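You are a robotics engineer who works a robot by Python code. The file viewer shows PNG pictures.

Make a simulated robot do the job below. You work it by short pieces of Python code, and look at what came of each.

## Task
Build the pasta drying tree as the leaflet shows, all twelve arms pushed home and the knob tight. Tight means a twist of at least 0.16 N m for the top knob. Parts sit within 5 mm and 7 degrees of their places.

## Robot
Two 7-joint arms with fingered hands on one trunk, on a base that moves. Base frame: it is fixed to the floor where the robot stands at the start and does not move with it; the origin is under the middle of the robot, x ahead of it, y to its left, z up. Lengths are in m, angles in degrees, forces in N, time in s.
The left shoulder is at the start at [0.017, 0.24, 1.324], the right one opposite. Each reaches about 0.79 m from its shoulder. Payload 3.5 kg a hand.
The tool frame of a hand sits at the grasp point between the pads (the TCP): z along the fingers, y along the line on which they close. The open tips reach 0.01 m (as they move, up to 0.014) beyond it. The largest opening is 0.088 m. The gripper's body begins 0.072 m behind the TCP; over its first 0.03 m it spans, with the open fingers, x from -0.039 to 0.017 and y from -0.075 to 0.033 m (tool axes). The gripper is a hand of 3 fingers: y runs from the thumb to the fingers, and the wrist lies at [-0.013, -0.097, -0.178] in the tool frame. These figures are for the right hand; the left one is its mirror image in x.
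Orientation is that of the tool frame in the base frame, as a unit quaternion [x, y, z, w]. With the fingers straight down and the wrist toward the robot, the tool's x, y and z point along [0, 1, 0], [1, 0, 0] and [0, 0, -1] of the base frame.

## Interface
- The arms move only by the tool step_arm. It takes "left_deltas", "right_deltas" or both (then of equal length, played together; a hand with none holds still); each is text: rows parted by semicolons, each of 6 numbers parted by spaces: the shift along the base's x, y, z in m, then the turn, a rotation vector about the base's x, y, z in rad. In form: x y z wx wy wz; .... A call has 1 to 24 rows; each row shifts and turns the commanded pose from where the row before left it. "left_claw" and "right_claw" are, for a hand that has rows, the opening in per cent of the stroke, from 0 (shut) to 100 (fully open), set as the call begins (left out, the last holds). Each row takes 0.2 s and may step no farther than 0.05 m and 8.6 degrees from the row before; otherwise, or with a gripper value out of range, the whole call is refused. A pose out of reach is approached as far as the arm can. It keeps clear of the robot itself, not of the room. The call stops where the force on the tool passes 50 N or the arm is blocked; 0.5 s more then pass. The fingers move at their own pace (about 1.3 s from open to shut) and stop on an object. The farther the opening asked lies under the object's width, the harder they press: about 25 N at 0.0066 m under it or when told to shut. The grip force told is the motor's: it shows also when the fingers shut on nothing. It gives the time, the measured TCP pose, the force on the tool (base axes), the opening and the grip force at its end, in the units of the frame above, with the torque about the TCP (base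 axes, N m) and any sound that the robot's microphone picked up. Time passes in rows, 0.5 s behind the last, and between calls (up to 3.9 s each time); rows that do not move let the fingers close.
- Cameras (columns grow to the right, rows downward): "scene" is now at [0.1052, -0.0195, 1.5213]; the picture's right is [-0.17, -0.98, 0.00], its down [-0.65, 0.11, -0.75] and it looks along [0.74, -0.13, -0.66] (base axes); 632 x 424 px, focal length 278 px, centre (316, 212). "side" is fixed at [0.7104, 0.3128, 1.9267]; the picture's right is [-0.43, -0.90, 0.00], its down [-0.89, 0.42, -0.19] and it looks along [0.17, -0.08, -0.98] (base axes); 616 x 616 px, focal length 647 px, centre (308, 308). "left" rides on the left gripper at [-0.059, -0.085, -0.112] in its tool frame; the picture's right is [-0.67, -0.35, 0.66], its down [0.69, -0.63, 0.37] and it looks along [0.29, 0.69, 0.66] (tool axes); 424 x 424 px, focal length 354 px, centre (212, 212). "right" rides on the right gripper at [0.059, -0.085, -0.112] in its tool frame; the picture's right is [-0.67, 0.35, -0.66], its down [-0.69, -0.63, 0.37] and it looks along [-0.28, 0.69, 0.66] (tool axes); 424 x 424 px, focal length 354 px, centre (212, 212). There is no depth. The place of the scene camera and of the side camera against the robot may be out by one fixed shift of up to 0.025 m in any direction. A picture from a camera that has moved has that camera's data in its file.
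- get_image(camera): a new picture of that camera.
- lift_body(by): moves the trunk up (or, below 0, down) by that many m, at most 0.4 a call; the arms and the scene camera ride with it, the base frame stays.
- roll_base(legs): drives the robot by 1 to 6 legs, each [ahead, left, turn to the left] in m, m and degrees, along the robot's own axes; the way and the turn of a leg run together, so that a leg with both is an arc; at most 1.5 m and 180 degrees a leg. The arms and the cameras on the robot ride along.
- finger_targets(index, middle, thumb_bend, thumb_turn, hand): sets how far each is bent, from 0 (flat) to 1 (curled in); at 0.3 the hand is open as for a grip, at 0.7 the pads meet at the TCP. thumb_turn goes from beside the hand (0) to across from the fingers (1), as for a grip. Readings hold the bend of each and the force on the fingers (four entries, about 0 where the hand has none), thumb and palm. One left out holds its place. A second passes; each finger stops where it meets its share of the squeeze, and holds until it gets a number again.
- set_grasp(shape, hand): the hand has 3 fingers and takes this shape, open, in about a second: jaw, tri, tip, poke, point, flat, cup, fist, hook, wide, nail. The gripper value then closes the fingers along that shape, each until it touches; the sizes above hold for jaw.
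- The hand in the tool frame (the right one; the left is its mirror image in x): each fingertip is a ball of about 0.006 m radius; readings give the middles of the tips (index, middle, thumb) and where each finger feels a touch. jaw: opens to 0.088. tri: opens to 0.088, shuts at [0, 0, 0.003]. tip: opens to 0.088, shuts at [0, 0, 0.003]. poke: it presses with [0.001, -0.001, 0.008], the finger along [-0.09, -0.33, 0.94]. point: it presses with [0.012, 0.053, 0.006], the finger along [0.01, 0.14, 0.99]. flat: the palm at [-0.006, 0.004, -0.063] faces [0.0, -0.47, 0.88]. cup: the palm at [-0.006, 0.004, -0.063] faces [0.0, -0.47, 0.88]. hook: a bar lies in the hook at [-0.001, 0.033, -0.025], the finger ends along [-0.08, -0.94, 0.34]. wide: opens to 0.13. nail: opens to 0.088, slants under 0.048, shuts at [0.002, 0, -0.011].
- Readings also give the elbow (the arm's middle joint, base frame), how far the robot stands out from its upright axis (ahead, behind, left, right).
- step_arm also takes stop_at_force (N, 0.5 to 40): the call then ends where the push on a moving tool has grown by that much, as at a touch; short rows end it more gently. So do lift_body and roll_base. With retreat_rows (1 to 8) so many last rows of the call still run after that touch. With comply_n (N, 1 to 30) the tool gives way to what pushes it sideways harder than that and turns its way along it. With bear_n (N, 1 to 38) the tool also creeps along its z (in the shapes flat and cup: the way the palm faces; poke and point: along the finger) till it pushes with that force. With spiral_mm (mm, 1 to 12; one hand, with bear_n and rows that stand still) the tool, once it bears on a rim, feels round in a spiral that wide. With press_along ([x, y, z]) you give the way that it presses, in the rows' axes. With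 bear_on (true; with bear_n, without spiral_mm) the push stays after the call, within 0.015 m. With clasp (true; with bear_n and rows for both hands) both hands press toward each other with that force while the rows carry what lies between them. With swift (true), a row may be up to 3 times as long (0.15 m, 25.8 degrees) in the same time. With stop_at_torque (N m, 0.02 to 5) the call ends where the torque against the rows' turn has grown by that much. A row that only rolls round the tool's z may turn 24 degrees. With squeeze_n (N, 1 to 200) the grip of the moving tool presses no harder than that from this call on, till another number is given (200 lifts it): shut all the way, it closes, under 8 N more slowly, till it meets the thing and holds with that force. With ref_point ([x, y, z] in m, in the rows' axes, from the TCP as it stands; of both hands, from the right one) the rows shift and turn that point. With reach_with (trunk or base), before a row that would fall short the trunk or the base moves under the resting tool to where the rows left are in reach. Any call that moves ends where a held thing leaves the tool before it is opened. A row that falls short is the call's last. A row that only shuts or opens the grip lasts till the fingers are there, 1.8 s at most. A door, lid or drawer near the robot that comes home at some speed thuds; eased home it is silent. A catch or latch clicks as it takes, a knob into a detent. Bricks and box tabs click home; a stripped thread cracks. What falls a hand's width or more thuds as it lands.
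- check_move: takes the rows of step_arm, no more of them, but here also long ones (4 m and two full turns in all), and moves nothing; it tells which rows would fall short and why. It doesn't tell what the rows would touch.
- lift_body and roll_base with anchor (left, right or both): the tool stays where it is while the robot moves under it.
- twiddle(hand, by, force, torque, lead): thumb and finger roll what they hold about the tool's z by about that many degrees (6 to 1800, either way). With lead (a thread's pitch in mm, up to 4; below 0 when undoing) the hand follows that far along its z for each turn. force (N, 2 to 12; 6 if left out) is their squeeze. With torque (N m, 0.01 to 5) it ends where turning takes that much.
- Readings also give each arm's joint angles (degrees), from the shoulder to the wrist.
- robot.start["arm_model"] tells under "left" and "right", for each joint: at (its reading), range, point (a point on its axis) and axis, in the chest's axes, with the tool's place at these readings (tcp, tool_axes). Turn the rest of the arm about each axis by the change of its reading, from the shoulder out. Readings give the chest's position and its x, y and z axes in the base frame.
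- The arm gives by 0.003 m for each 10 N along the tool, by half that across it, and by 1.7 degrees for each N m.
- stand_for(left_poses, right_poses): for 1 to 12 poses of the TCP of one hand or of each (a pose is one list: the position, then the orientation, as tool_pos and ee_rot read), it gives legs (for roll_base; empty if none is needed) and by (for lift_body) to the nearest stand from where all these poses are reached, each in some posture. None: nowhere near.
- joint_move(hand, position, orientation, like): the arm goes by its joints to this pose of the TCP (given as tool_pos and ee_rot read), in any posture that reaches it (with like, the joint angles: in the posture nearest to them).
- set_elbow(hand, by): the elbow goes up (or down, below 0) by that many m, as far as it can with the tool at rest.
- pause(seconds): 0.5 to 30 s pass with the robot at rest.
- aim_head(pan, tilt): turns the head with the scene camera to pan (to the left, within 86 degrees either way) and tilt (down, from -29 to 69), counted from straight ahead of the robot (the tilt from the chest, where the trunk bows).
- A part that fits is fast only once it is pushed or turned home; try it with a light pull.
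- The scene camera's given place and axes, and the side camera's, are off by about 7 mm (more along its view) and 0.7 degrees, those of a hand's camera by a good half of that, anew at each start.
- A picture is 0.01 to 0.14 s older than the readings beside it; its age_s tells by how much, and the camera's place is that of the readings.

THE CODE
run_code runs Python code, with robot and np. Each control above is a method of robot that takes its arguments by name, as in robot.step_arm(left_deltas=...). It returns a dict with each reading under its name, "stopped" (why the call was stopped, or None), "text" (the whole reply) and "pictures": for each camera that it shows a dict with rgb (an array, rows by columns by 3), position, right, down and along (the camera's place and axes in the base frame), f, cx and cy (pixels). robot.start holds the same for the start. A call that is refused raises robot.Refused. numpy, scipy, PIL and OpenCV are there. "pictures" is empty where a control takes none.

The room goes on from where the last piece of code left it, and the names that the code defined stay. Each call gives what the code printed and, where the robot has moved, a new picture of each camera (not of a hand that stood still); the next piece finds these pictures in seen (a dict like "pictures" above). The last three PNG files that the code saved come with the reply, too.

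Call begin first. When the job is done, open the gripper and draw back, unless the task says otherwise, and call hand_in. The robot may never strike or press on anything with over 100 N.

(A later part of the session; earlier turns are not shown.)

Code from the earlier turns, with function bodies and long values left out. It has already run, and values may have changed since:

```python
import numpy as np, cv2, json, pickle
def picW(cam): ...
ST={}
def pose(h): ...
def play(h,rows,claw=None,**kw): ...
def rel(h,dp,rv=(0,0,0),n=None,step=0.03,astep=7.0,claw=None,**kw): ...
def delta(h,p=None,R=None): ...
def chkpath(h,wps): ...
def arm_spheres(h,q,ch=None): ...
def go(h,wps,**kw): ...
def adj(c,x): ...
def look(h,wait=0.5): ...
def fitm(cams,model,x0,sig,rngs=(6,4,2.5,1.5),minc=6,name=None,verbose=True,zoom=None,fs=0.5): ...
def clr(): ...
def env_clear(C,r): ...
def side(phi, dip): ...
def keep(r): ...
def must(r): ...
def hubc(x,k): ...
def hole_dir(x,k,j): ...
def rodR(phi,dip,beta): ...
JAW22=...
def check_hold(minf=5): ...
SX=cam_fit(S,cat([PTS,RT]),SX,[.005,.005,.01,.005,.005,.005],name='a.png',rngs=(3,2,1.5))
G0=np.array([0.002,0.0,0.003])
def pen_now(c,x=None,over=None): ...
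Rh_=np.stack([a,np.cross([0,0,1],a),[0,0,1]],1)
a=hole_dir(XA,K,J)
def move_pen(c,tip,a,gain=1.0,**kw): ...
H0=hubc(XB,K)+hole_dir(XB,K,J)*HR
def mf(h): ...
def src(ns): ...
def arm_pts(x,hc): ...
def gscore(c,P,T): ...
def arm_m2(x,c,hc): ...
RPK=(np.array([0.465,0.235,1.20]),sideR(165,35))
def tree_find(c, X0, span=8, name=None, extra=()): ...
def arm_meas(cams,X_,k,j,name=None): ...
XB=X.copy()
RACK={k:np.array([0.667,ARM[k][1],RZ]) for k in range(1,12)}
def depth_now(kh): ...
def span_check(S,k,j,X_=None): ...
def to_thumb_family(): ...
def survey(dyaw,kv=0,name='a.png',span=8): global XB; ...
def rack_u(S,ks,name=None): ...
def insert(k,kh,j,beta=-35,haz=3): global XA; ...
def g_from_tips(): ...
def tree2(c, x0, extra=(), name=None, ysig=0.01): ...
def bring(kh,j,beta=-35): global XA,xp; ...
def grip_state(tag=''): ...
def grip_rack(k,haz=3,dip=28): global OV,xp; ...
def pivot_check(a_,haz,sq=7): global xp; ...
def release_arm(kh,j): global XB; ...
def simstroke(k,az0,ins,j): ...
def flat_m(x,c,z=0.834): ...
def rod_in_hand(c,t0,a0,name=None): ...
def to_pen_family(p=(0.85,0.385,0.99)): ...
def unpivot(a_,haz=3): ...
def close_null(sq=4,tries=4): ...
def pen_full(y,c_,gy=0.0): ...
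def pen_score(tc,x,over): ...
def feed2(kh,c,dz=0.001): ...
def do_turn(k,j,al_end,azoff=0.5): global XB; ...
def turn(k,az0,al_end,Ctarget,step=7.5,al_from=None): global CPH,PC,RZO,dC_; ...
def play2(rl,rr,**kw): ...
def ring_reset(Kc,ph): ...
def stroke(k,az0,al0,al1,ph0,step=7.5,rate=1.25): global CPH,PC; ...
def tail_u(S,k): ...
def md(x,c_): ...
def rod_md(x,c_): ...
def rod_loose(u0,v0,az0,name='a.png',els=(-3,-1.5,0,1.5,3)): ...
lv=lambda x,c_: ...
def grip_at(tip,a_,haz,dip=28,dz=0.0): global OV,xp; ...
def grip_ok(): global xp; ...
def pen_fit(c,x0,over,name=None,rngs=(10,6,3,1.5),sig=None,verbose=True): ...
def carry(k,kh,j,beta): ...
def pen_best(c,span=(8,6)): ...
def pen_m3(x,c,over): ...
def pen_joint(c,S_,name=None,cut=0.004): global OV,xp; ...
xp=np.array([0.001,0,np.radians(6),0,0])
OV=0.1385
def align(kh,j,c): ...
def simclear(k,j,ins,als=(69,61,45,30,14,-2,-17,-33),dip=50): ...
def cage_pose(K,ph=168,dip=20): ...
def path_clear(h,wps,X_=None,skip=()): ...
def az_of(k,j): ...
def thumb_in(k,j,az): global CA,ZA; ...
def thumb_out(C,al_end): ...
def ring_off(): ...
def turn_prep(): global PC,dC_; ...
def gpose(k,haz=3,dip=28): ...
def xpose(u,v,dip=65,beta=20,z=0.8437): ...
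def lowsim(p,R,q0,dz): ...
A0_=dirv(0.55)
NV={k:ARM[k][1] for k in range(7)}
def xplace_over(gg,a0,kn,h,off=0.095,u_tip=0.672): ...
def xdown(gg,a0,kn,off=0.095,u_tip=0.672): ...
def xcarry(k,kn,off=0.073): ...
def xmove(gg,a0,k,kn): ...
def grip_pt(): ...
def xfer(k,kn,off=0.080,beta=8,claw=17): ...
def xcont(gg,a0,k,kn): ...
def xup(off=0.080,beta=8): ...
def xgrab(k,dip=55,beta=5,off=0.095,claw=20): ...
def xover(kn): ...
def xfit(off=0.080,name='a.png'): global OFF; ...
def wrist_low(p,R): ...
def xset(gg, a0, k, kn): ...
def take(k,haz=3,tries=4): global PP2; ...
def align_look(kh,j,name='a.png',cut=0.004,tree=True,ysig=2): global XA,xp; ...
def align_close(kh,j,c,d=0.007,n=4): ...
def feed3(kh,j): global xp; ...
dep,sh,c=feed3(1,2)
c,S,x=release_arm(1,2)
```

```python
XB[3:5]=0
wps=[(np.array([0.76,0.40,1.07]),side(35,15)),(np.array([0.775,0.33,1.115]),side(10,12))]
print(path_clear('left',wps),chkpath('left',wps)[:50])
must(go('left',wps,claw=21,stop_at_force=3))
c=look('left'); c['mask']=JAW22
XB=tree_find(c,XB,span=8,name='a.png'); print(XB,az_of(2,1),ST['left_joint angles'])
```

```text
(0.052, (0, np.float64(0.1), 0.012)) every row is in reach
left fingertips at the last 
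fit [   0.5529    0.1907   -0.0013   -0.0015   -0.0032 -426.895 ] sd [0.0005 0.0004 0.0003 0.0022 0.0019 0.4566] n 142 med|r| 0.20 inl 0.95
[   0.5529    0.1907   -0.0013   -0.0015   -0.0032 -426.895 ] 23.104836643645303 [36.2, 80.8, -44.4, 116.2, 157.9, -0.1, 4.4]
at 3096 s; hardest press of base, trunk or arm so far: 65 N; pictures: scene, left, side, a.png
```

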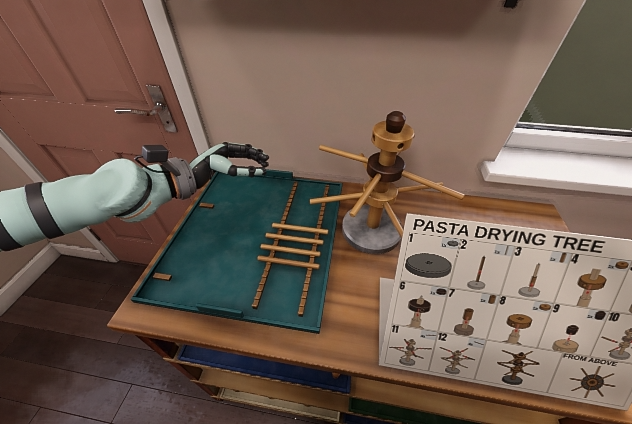

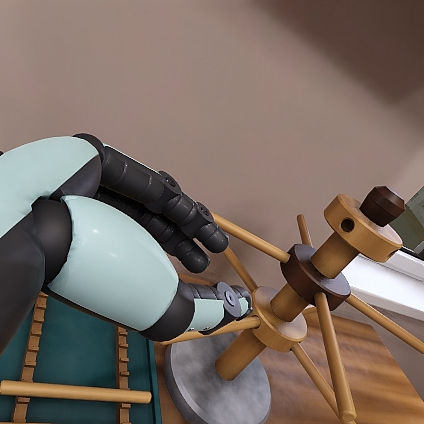

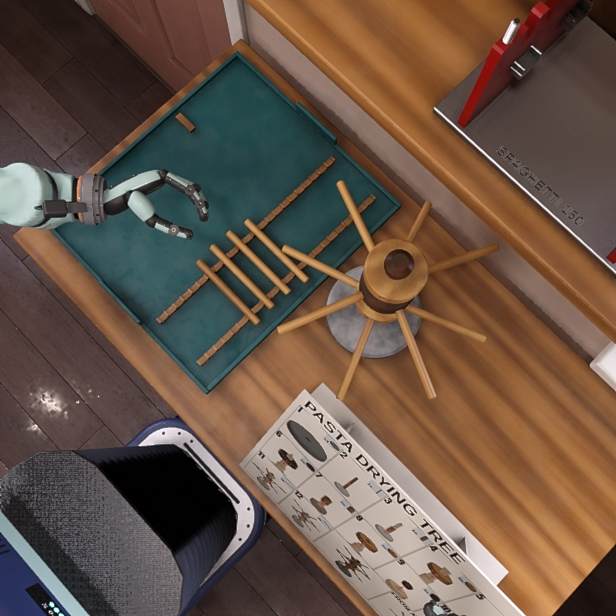

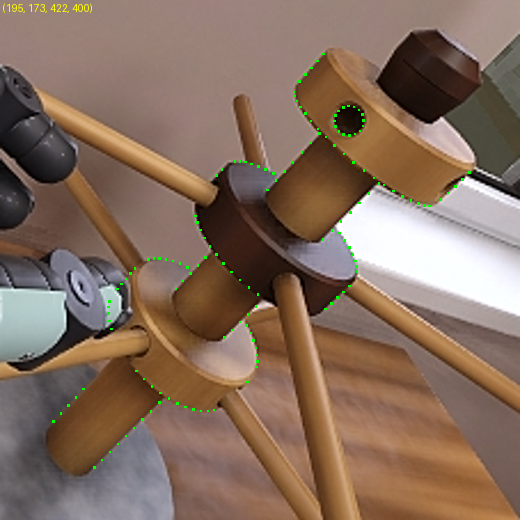

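```python
PP2=np.array([0.0014,0.0012,0.003])
to_pen_family((0.85,0.36,0.99))
ok=take(3); print(ok)
```

```text
[ 17.   74.7 -31.6 103.2 142.4 -23.8   6.5] -> [ 19.  76. -35. 103. 148. -23.   2.] 5.356186755411617e-06 0.010220282726387052
already
cam dv 0.0002
close F(tool) [-0.3 -1.4 -0.1] z 0.8450 open 0.0033 f [2.6 1.2 5.3] g [-0.0004  0.0006] tips [[-4.8, 8.5], [9.8, 6.7], [0.6, -9.5]]
   shift [-0.0004 -0.0009  0.    ]
close F(tool) [-0.9  0.3 -0.6] z 0.8451 open 0.0024 f [4.2 1.3 4.8] g [-0.0002 -0.0009] tips [[-6.1, 7.1], [10.3, 6.4], [0.1, -12.0]]
pivot open 0.0024 f [3.6 1.3 4.7] g [-0.0002 -0.0005] tips [[-6.1, 7.1], [10.3, 6.4], [1.4, -11.4]]
7N open 0.0024 f [5.8 2.2 7.5] g [-0.0012  0.0003] tips [[-5.7, 7.3], [9.0, 5.3], [1.3, -9.3]]
wait open 0.0017 f [6.6 2.7 7.2] g [-0.0012 -0.0006] tips [[-3.7, 8.4], [9.0, 5.3], [-1.3, -10.4]]
pen: g [-0.0017  0.    ] ang [-8.2   2.04] open 0.0017 [6.6, 2.7, 0.0, 0.0, 7.2, 0.0]
gx -0.0017 ang [-8.   2.4] ratio 2.44 open 0.0017 OK
True
at 3123 s; hardest press of base, trunk or arm so far: 65 N; pictures: scene, left, side
```

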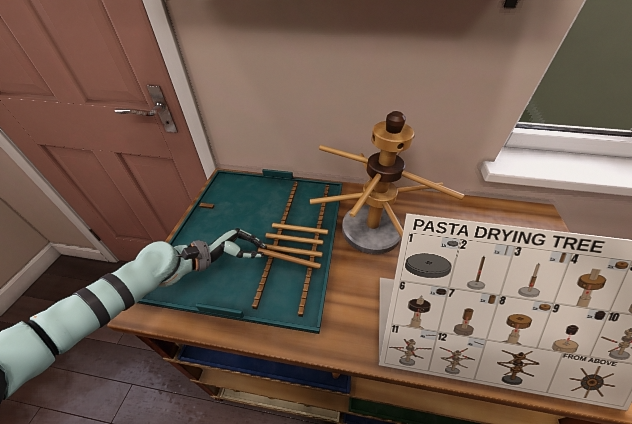

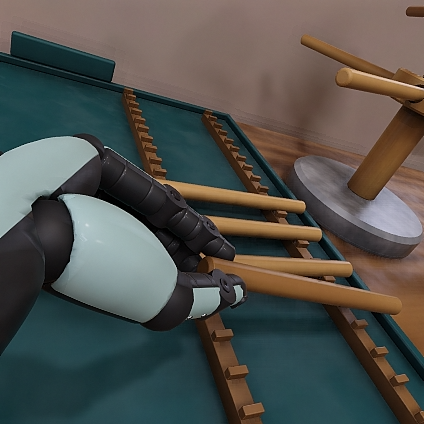

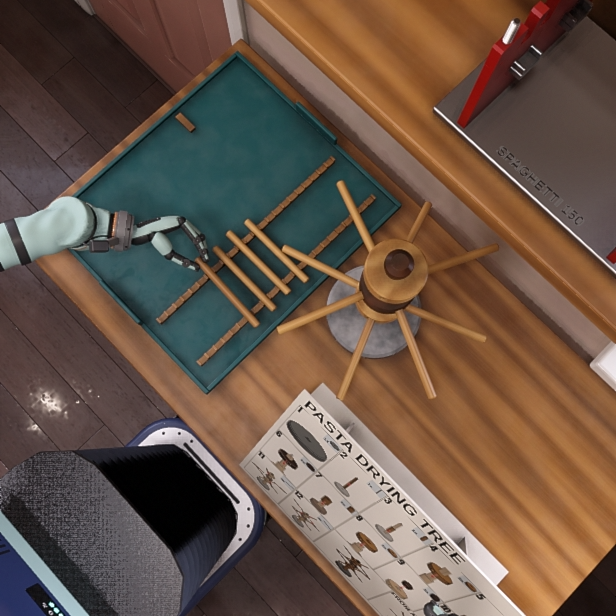

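```python
for i in range(3):
    keep(robot.pause(seconds=1.5)); c=look('left'); xp=pen_best(c,span=(6,6)); xq=pen_fit(c,xp,OV,'a.png',rngs=(2,1.5)); print(pen_now(c)[0].round(4),OV)
```

```text
pen: g [-0.0022  0.    ] ang [-10.07  -0.01] open 0.0025 [6.5, 1.5, 0.1, 0.0, 7.2, 0.1]
[0.671  0.3387 0.8457] 0.13827878873435412
pen: g [-0.0026  0.    ] ang [-14.17  -5.56] open 0.0024 [7.0, 2.2, 0.0, 0.1, 7.5, 0.0]
[0.6687 0.3533 0.8575] 0.13827878873435412
pen: g [-0.0028  0.    ] ang [-13.93  -5.33] open 0.0028 [7.2, 2.3, 0.1, 0.0, 7.5, 0.1]
[0.6687 0.3528 0.8571] 0.13827878873435412
at 3129 s; hardest press of base, trunk or arm so far: 65 N; pictures: scene, side, a.png
```

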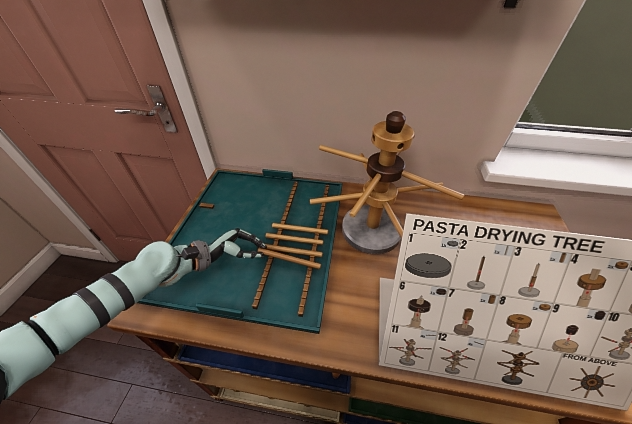

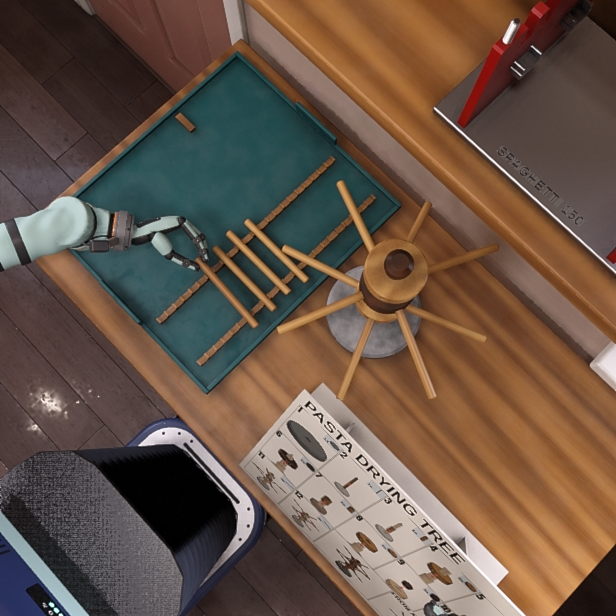

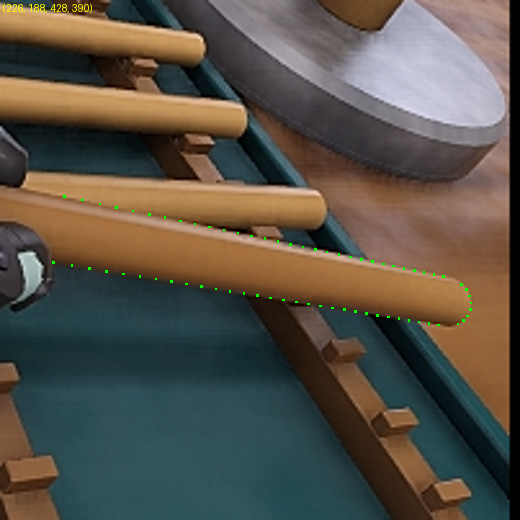

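```python
def put_back(k,haz=3):
    global xp
    c=look('left'); xp=pen_best(c,span=(6,6)); t,a_,g=pen_now(c); az0=np.degrees(np.arctan2(a_[1],a_[0])); print(t,g,az0)
    must(rel('left',[0,NV[k]+0.0013-g[1],0],np.radians([0,0,0.55-az0]),ref_point=g-c['tp'],n=3,stop_at_force=2.5))
    c=look('left'); xp=pen_best(c,span=(4,4)); t,a_,g=pen_now(c); print(t,g); assert abs(t[1]-NV[k])<0.003
    nz=t[2]+a_[2]*0.02
    if nz>0.845: rel('left',[0,0,0.8437-nz],n=4,stop_at_force=1.5)
    p,R=pose('left'); g=p+R@G0; az_h=np.degrees(np.arctan2(-R[1,2],-R[0,2]))
    rel('left',[0.002,0,0.8452-g[2]],delta('left',None,side(az_h,28))[1],n=8,ref_point=g-p,stop_at_force=2.5); grip_state('down')
    rel('left',[0,0,-0.002],n=3,stop_at_force=1.5); must(rel('left',[0,0,0],n=3,claw=18,squeeze_n=200))
    must(rel('left',A0_*0.024+[0,0,0.004],n=5,stop_at_force=2.5)); must(rel('left',[0.005,0,0.015],n=2,stop_at_force=2.5,claw=22))
    S=adj(picW('side'),SX); S['far']=True; S.pop('mask',None); o=rack_u(S,[k])[k]; o2=tail_u(S,k); print(o,o2)
    assert abs(o[1]-NV[k])<0.003 and abs(o2[1]-NV[k])<0.003 and abs(o[0]-o2[0]-0.0014)<0.002
    RACK[k][0]=o[0]
put_back(3)
```

```text
[0.6687 0.3528 0.8571] [0.8055 0.3471 0.8762] -2.3990481851079513
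[0.6688 0.3456 0.8547] [0.8054 0.3464 0.876 ]
down open 0.0034 f [7.2 2.8 7.5] g [-0.0011 -0.0002] tips [[-5.1, 7.8], [8.6, 6.2], [-1.0, -10.0]]
[0.6653 0.3448] [0.6635 0.344 ]
at 3140 s; hardest press of base, trunk or arm so far: 65 N; pictures: scene, left, side
```

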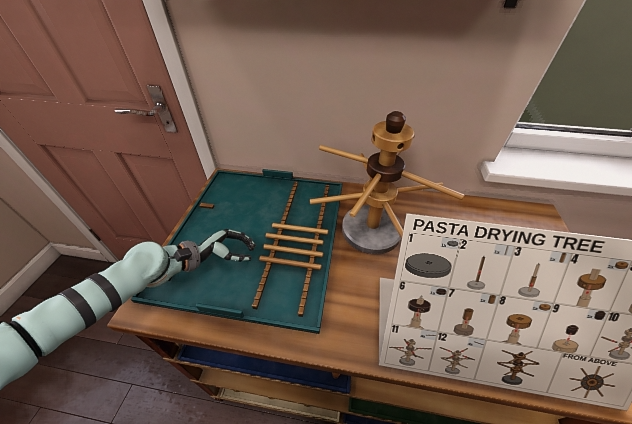

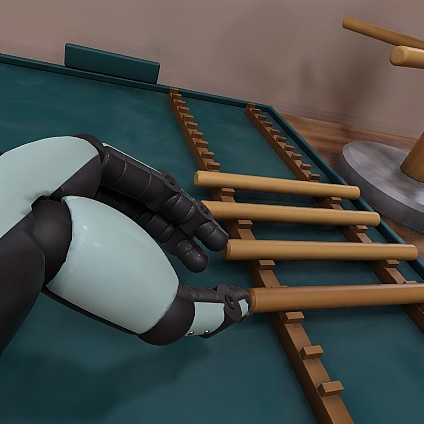

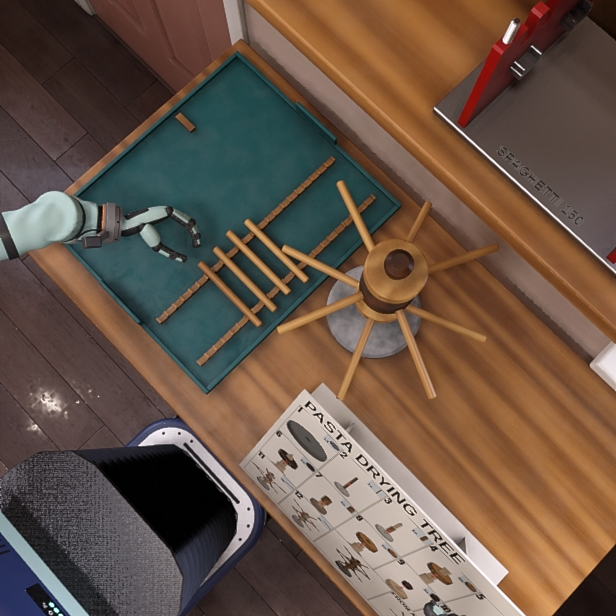

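```python
def grip_ok():
    global xp
    c=look('left',0); xp[2]=min(xp[2],np.radians(-5)); xp=pen_best(c,span=(9,6))
    f=ST['left_finger forces']; ra=f[0]/max(f[1],0.1); ok=(-0.0026<=xp[0]<=0.0008) and 0.6<=ra<=2.6 and np.degrees(xp[2])>-11 and (ra<1.6 or ST['left_opening']>0.0035)
    print('gx %.4f ang'%xp[0],np.degrees(xp[2:4]).round(1),'ratio %.2f'%ra,'open',ST['left_opening'],'OK' if ok else 'BAD'); return ok
def take(k,haz=3,tries=4):
    global PP2
    for i in range(tries):
        a_=grip_rack(k,haz); pivot_check(a_,haz)
        if grip_ok():
            keep(robot.pause(seconds=2))
            if grip_ok(): return True
        f=ST['left_finger forces']; err=xp[0]+0.001
        if abs(err)<0.0015: err=0.002*np.sign(1.4-f[0]/max(f[1],0.1))
        PP2=PP2-[float(np.clip(0.25*err,-0.0008,0.0008)),0,0]; print('regrip with',PP2)
        put_back(k)
    return False
PP2=np.array([0.0022,0.0012,0.003]); RACK[3][0]=0.6660
ok=take(3); print(ok)
```

```text
cam dv 0.0004
close F(tool) [-0.7  0.  -0.3] z 0.8472 open 0.0056 f [1.6 1.7 2.9] g [ 0.     -0.0005] tips [[-4.7, 7.6], [8.9, 7.5], [0.2, -10.9]]
   shift [0.0004 0.     0.    ]
close F(tool) [-0.9 -0.4 -0.8] z 0.8480 open 0.0022 f [2.3 1.7 4.4] g [0.0015 0.0005] tips [[-5.1, 7.1], [9.6, 9.4], [-0.3, -9.6]]
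   shift [ 0.0015 -0.0002  0.    ]
close F(tool) [-0.3  0.2  0. ] z 0.8464 open 0.0055 f [3.  1.6 4.2] g [-0.0001  0.0011] tips [[-4.3, 9.1], [8.9, 8.5], [1.8, -9.1]]
pivot open 0.0038 f [2.2 1.6 3.3] g [-0.0001 -0.0001] tips [[-4.9, 7.6], [10.0, 6.3], [0.4, -10.3]]
7N open 0.0034 f [5.7 4.3 6.9] g [ 0.0001 -0.0001] tips [[-4.4, 7.7], [9.3, 7.0], [-0.1, -10.0]]
wait open 0.0034 f [5.7 4.3 6.9] g [ 0.0001 -0.0001] tips [[-4.4, 7.7], [9.3, 7.0], [-0.1, -10.0]]
pen: g [-0.0014  0.    ] ang [-7.4   3.22] open 0.0034 [5.7, 4.3, 0.0, 0.0, 6.9, 0.0]
gx -0.0013 ang [-7.4  3.3] ratio 1.33 open 0.0034 OK
gx -0.0013 ang [-6.2 -0.2] ratio 1.07 open 0.0016 OK
True
at 3167 s; hardest press of base, trunk or arm so far: 65 N; pictures: scene, left, side
```

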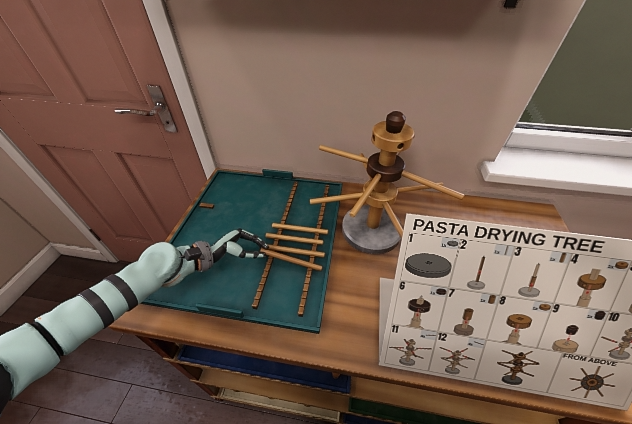

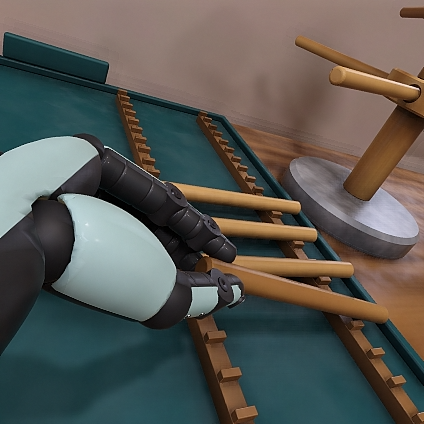

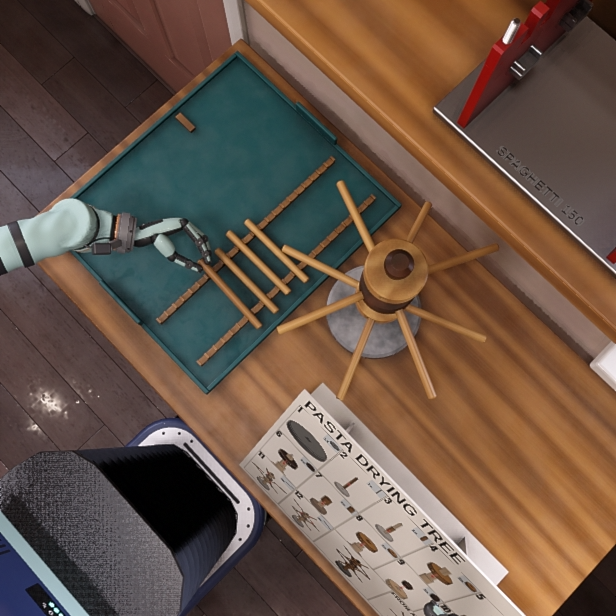

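```python
def carry(k,kh,j,beta):
    must(rel('left',A0_*0.003+[0,0,0.014],n=4)); keep(robot.pause(seconds=1.5)); f,g=grip_state('lift'); check_hold(3)
    grip_ok(); assert f[1]>0.9 and f[0]>1.5 and -0.0027<xp[0]<0.0016 and np.degrees(xp[2])>-12
    RACK.pop(k,None)
    c,t,a_=bring(kh,j,beta); grip_state('there'); return c
c=carry(3,2,1,-15)
```

```text
lift open 0.0022 f [5.3 4.4 7.1] g [-0.0001  0.0003] tips [[-5.0, 7.6], [9.3, 7.0], [0.9, -9.7]]
gx -0.0009 ang [-8.4 -2.9] ratio 1.20 open 0.0022 OK
hole az 23.1
pen: g [-0.0007  0.    ] ang [-7.76 -1.89] open 0.0022 [5.4, 4.4, 0.0, 0.0, 7.2, 0.0]
NOTE: left hand out of reach, approached as far as the arm can: row 1
[5.6, 64.5, -26.7, 100.5, 161.8, -18.1, -19.0]
pen: g [-0.001  0.   ] ang [-2.21 -5.66] open 0.005 [5.4, 5.8, 0.1, 0.1, 6.0, 0.0]
[51.5, 73.5, -60.6, 113.7, 156.5, 23.2, 14.7]
left {'counter': 0.245, 'wall': 0.254, 'shelf': 0.256, 'leaf': 0.217, 'tray': 0.211, 'post': 0.156} elbow [1.07 0.63 1.19]
right {'counter': 0.423, 'wall': 0.446, 'shelf': 0.226, 'leaf': 0.312, 'tray': 0.546, 'post': 0.357} elbow [0.05 0.76 1.31]
tree [   0.5527    0.1909   -0.0003    0.0027   -0.0001 -426.7224]
pen [-0.0004  0.    ] [-0.3  -3.29] OV 0.1387 | tip [0.0347 0.0068 0.0023] axis [ 0.998 -0.057 -0.017] [5.5, 5.9, 0.0, 0.0, 6.0, 0.1]
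there open 0.0029 f [5.5 5.9 6. ] g [0.0007 0.0014] tips [[-5.8, 5.9], [10.4, 7.1], [0.6, -7.9]]
at 3190 s; hardest press of base, trunk or arm so far: 65 N; pictures: scene, left, side, a.png, b.png
```

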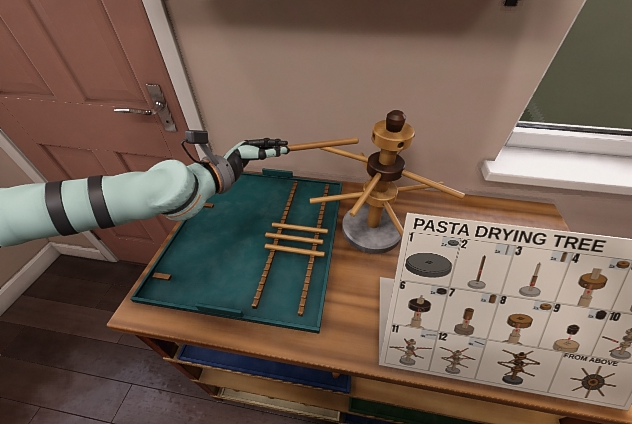

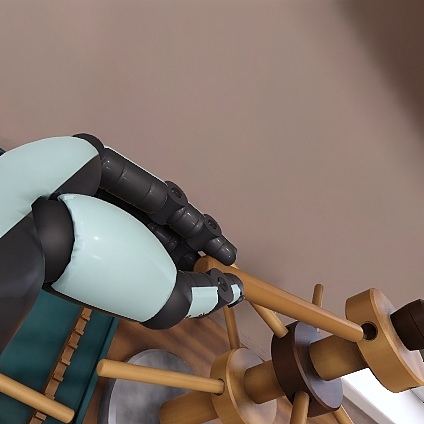

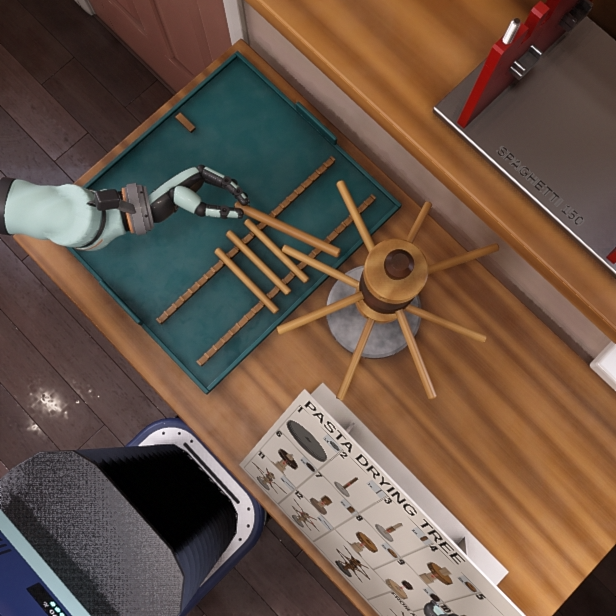

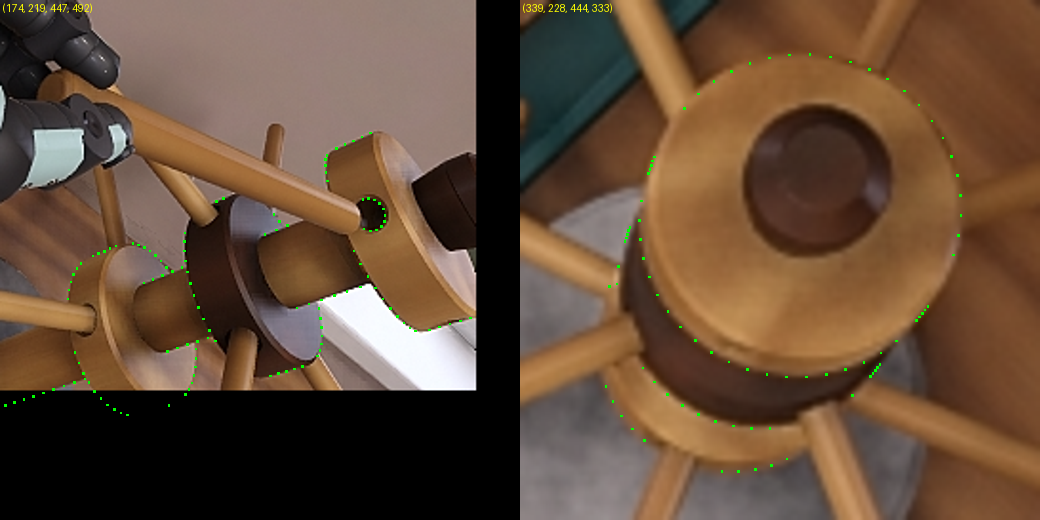

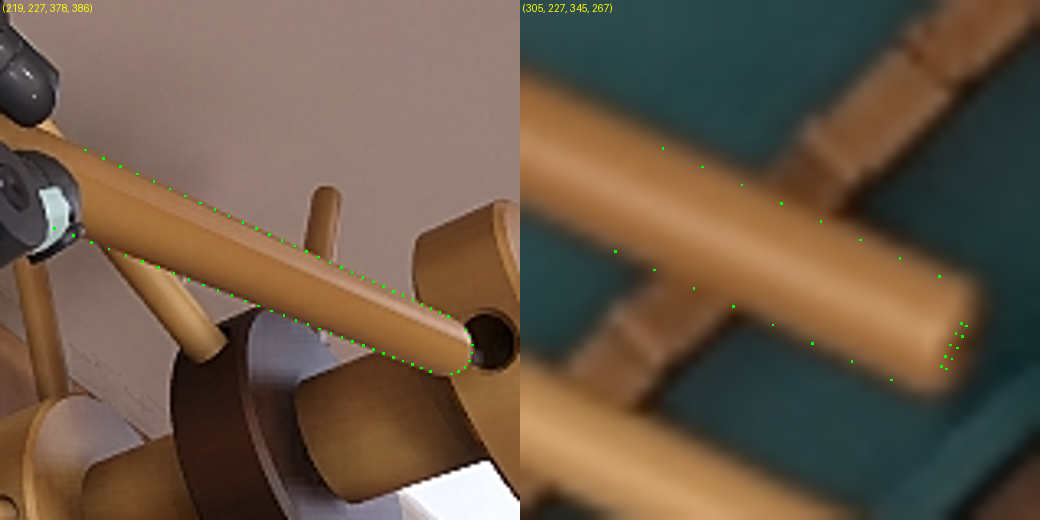

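```python
c=align(2,1,c); c=align_close(2,1,c,d=0.008,n=2); grip_state(); dep,sh,c=feed3(2,1)
```

```text
tree [   0.553     0.1905   -0.0004   -0.0002   -0.0007 -426.7223]
pen [-0.0005  0.    ] [ 0.06 -3.13] OV 0.1384 | tip [ 0.0165  0.0007 -0.0011] axis [ 1.    -0.001  0.006] [5.3, 5.8, 0.0, 0.0, 5.8, 0.1]
tree [   0.5524    0.1914   -0.0012    0.0021   -0.0015 -426.7214]
pen [-0.0006  0.    ] [-0.06 -3.21] OV 0.1377 | tip [ 0.0078 -0.001   0.0006] axis [ 1.     0.005 -0.003] [5.9, 6.6, 0.0, 0.0, 6.7, 0.0]
 open 0.0028 f [5.9 6.6 6.7] g [ 0.0018 -0.0001] tips [[-4.0, 5.7], [10.4, 7.1], [0.0, -9.1]]
tip [ 0.0079 -0.001   0.0005]
depth 6.9 hub shift [-0.7 -0.4 -0.2] F [-0.2 -0.1  0.1] [5.9, 6.7, 0.0, 0.1, 6.7, 0.1]
depth 21.4 hub shift [-1.1 -0.3  0.4] F [ 1.2  0.6 -0.4] [6.0, 6.6, 0.0, 0.0, 6.8, 0.0]
depth 21.5 hub shift [-5.8  0.4 -0. ] F [0.9 0.1 0. ] [5.9, 6.5, 0.1, 0.1, 6.8, 0.0]
depth 21.6 hub shift [-8.9 -0.5  1.1] F [0.6 0.  0.4] [5.9, 6.5, 0.0, 0.0, 6.8, 0.0]
at 3204 s; hardest press of base, trunk or arm so far: 65 N; pictures: scene, left, side, a.png, b.png
```

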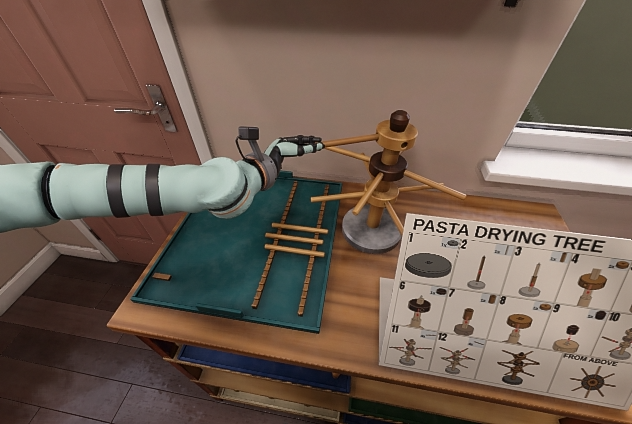

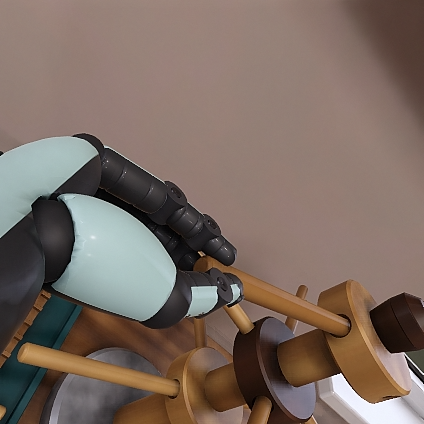

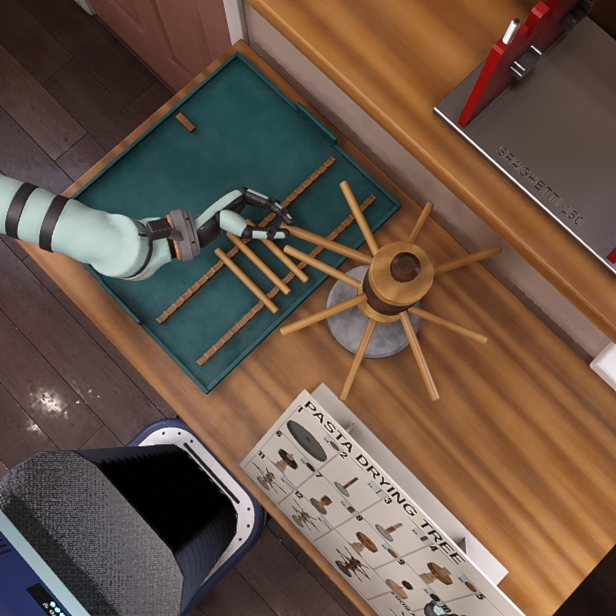

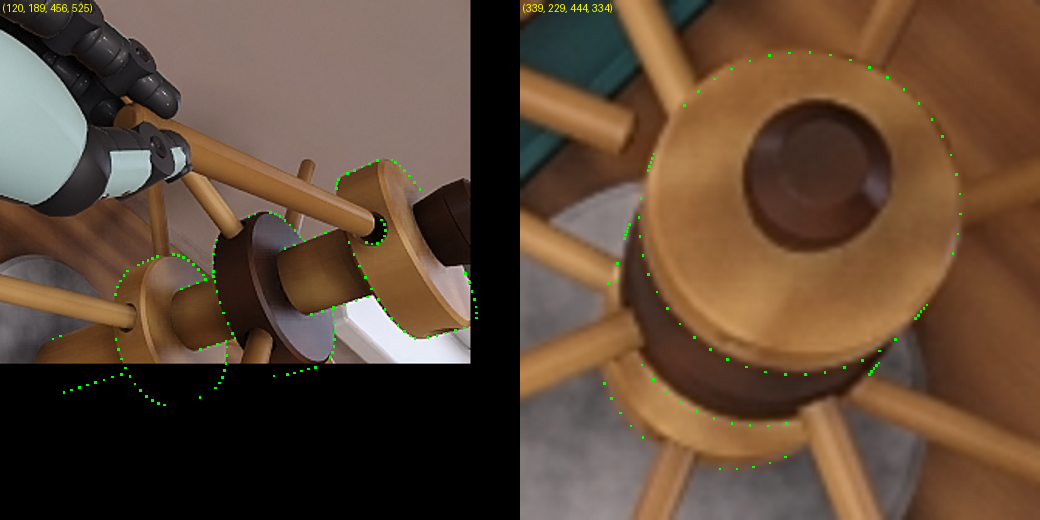

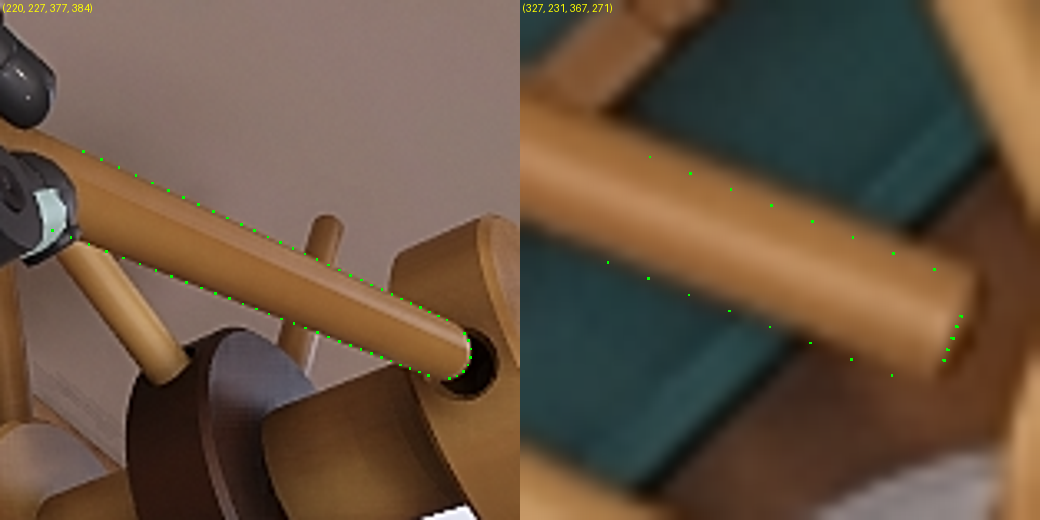

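```python
must(rel('left',a*(-sh[0]-0.002),n=5))
c,S,x=release_arm(2,1)
```

```text
tree [   0.5524    0.1915   -0.0002    0.0046   -0.0018 -426.7214]
arm 2 1 az-hole -1.1 el -12.0 r 0.1709
at 3211 s; hardest press of base, trunk or arm so far: 65 N; pictures: scene, left, side, a.png, b.png
```

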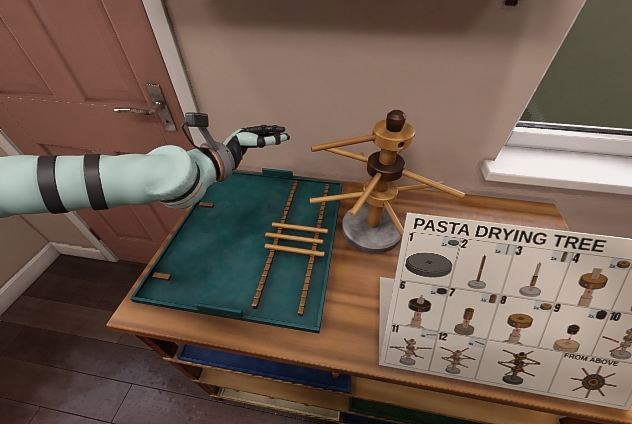

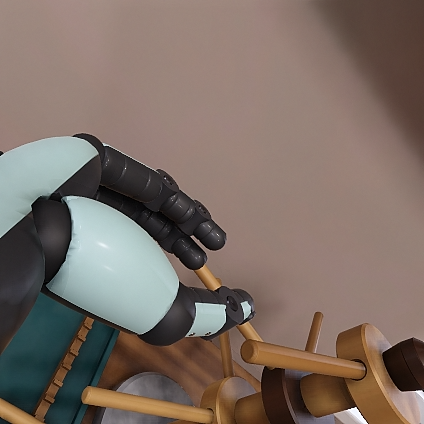

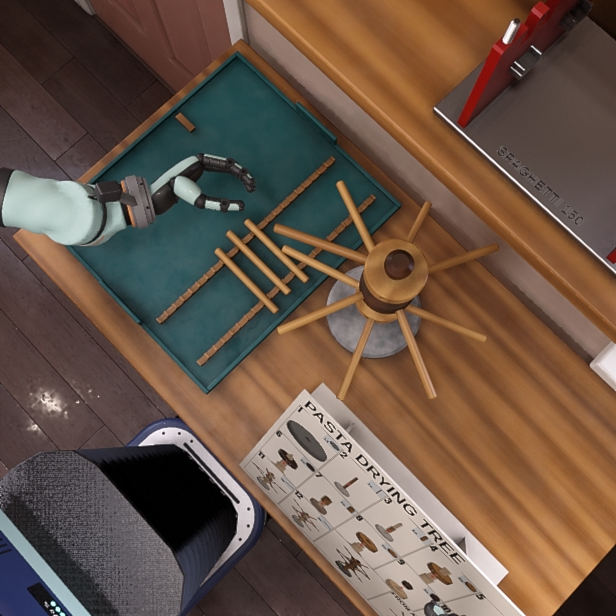

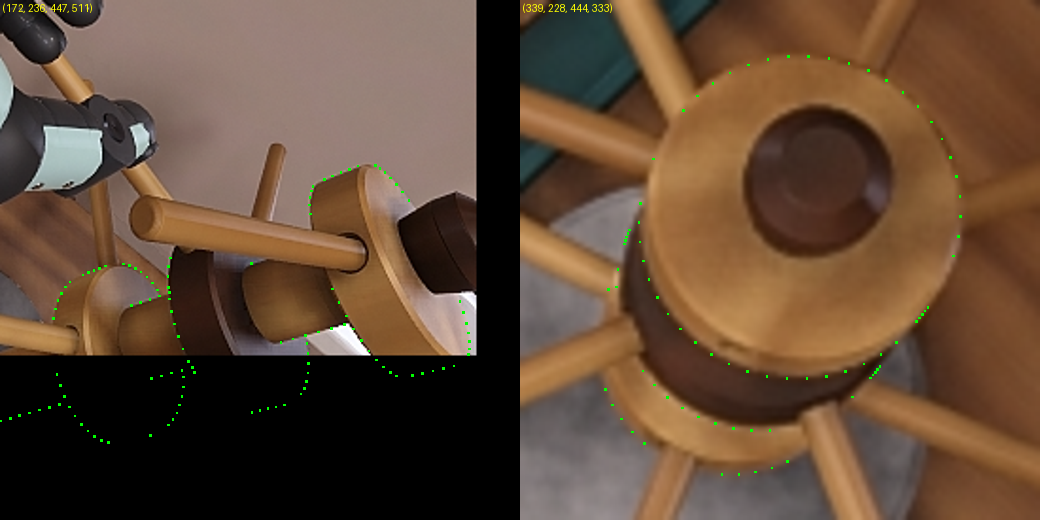

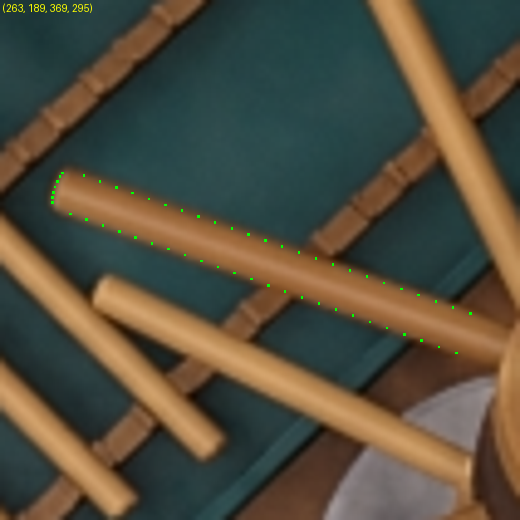

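```python
src(['arm_m2','arm_pts'])
def arm_meas1(S,X_,k,j,name=None,verbose=True):
    hc=hubc(X_,k); d=hole_dir(X_,k,j); az0=np.arctan2(d[1],d[0]); best=(-1,None); S['tail']=True
    md=lambda y,c: arm_m2([y[0],-0.04,y[1]],c,hc)
    for da in np.radians(np.arange(-8,8.1,0.5)):
        for rr in np.arange(0.160,0.177,0.001):
            y=[az0+da,rr]; s=gscore(S,*md(y,S))
            if s>best[0]: best=(s,y)
    y=fitm([S],md,best[1],[.05,.005],rngs=(3,2,1.5),name=name,verbose=False)
    if verbose: print('arm',k,j,'az %.1f az-hole %.1f r %.4f'%((np.degrees(y[0])+180)%360-180,np.degrees(y[0]-az0),y[1]))
    return np.array([y[0],-0.04,y[1]])
x=arm_meas1(S,XB,2,1,'b.png')
x=arm_meas([S,c],XB,2,1,'a.png')
```

```text
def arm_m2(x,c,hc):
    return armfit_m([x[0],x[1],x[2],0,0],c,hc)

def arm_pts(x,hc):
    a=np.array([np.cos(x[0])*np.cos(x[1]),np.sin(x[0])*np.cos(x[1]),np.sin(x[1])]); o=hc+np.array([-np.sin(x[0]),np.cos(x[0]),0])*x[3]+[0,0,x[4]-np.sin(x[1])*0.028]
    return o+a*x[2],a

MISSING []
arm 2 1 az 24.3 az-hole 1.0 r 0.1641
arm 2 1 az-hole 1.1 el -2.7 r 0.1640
at 3211 s; hardest press of base, trunk or arm so far: 65 N; pictures: b.png, a.png
```

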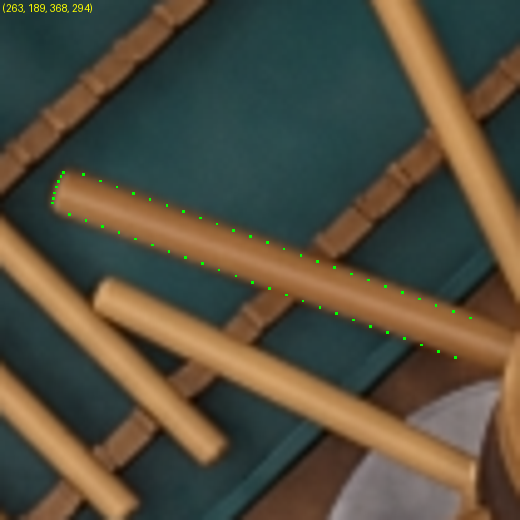

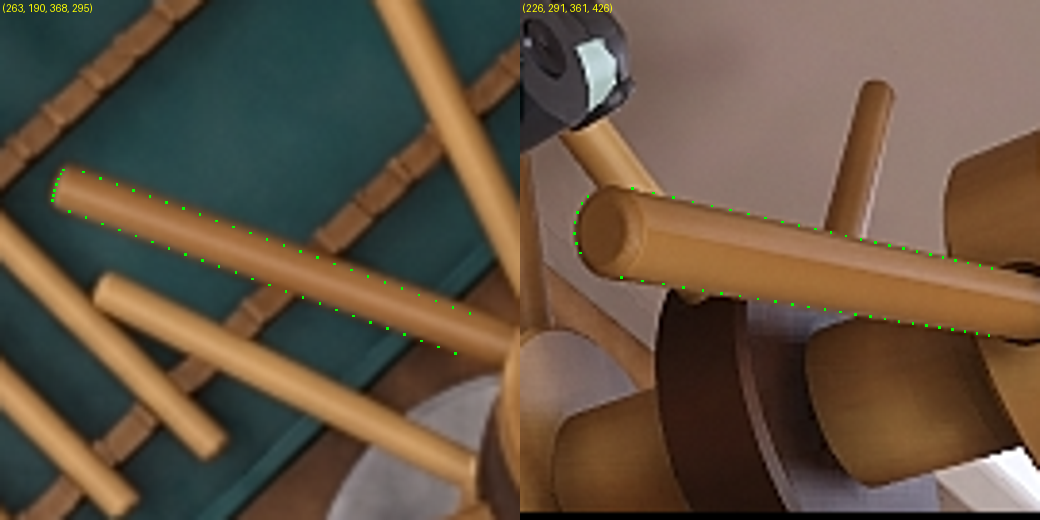

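```python
def push_home(k,j,fmax=2.2,beta=-10,dip=8):
    S=adj(picW('side'),SX); S['far']=True; S.pop('mask',None); x=arm_meas1(S,XB,k,j); tail,d=arm_pts([x[0],x[1],x[2],0,0],hubc(XB,k)); az=np.degrees(x[0]); az=(az+180)%360-180
    R=rodR(az,dip,beta); off=R@np.array([0.0015,0,0.009]); p0=tail-off
    wps=[(p0+d*0.06+[0,0,0.005],R),(p0+d*0.012,R)]
    t=chkpath('left',wps+[(p0-d*0.01,R)]); m=path_clear('left',wps,skip=[(k,j)]); print(m,t[:30]); assert 'every row' in t and m[0]>0.02
    must(go('left',wps[:1],claw=0,squeeze_n=5,stop_at_force=3)); must(go('left',wps[1:],stop_at_force=2))
    e=env_clear(*arm_spheres('left',ST['left_joint angles'])); assert e['leaf']>0.04,e
    must(rel('left',-d*0.008,n=3,stop_at_force=1.5)); out=[]
    for i in range(10):
        must(play('left',[np.r_[-d*0.002,0,0,0]]+[np.zeros(6)]*3)); F=mf('left'); out.append((round(float((pose('left')[0]-p0)@d*1000),1),round(float(F@d),1)))
        if F@d>fmax or np.linalg.norm(F)>4.5: break
    print(out)
    must(rel('left',d*0.02,n=10)); must(rel('left',d*0.04+[0,0,0.01],n=3))
    S=adj(picW('side'),SX); S['far']=True; S.pop('mask',None); return arm_meas1(S,XB,k,j)
must(go('left',[(np.array([0.80,0.30,1.06]),side(18,10))],stop_at_force=3))
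XB[3:5]=0
S=adj(picW('side'),SX); S['far']=True; S.pop('mask',None); xa=arm_meas1(S,XB,0,3); xb=arm_meas1(S,XB,0,1); print(xa[2]+xb[2])
xb=push_home(0,1); S=adj(picW('side'),SX); S['far']=True; S.pop('mask',None); xa=arm_meas1(S,XB,0,3); print(xa[2]+xb[2])
```

```text
arm 0 3 az -157.2 az-hole -0.5 r 0.1656
arm 0 1 az 19.1 az-hole -4.2 r 0.1657
0.33129463519934105
arm 0 1 az 19.1 az-hole -4.2 r 0.1657
(0.102, (1, np.float64(1.0), 0.016)) every row is in reach
left fin
[(3.2, 0.1), (0.7, 0.3), (-2.1, 1.0), (-2.3, 2.3)]
arm 0 1 az 19.0 az-hole -4.3 r 0.1639
arm 0 3 az -157.3 az-hole -0.6 r 0.1656
0.32953283740407946
at 3233 s; hardest press of base, trunk or arm so far: 65 N; pictures: scene, left, side
```

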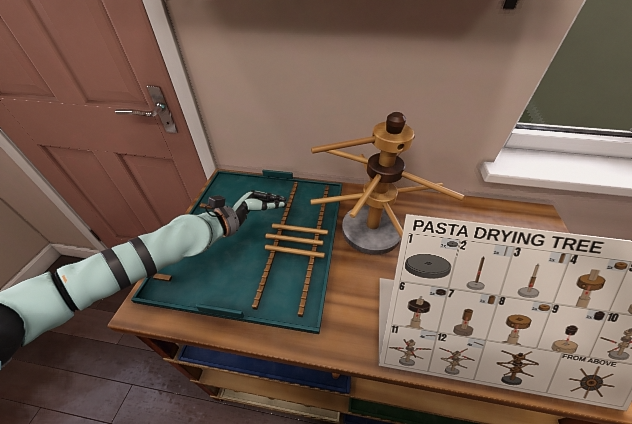

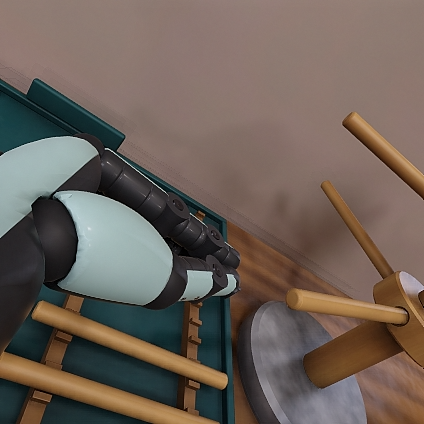

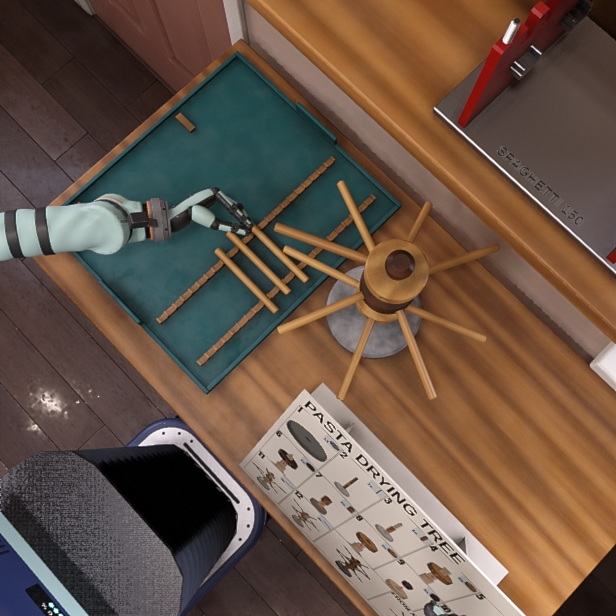

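```python
must(go('left',[(np.array([0.80,0.32,0.99]),side(15,15))],claw=21,squeeze_n=200,stop_at_force=3))
wps=[(RPK[0]+[-0.03,0.08,0.09],RPK[1]),RPK]; print(chkpath('right',wps)[:30])
must(go('right',wps,claw=70,stop_at_force=4)); print(ST['right_joint angles']); clr()
S=adj(picW('side'),SX); S['far']=True; S.pop('mask',None); x=arm_meas1(S,XB,1,2); az=(np.degrees(x[0])+180)%360-180
turn_prep(); clr(); thumb_in(1,2,az)
```

```text
every row is in reach
right fi
[64.1, 56.6, -36.7, 101.8, 77.7, -62.5, 107.7]
left {'counter': 0.142, 'wall': 0.294, 'shelf': 0.374, 'leaf': 0.267, 'tray': 0.108, 'post': 0.218} elbow [1.07 0.72 1.07]
right {'counter': 0.309, 'wall': 0.208, 'shelf': 0.13, 'leaf': 0.131, 'tray': 0.376, 'post': 0.068} elbow [0.15 0.55 1.19]
arm 1 2 az 68.6 az-hole 0.4 r 0.1635
[ 20.7  82.3 -50.9 123.6 105.9  10.6  30.7] -> [25.0, 73.1, -42.4, 125.9, 49.5, -30.3, 98.7]
plate [0.5516 0.1921] [-0.0026  0.0039]
knob [-0.001  -0.0001  0.0015]
cage 0.0145 [0.0, 0.1, 0.1, 0.0, 0.0, 0.0]
left {'counter': 0.144, 'wall': 0.375, 'shelf': 0.39, 'leaf': 0.217, 'tray': 0.11, 'post': 0.186} elbow [1.09 0.7  1.14]
right {'counter': 0.229, 'wall': 0.16, 'shelf': 0.158, 'leaf': 0.035, 'tray': 0.287, 'post': -0.002} elbow [0.24 0.52 1.11]
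entry clearance (0.035, (2, np.float64(0.8), 0.022)) (0.025, (2, np.float64(0.8), 0.012))
[0.0, 0.0, 0.1, 0.0, 0.0, 0.0] [63.6, 35.1, -58.1, 106.7, 65.2, -100.6, 169.8]
at 3284 s; hardest press of base, trunk or arm so far: 65 N; pictures: scene, right, left, side, c.png
```

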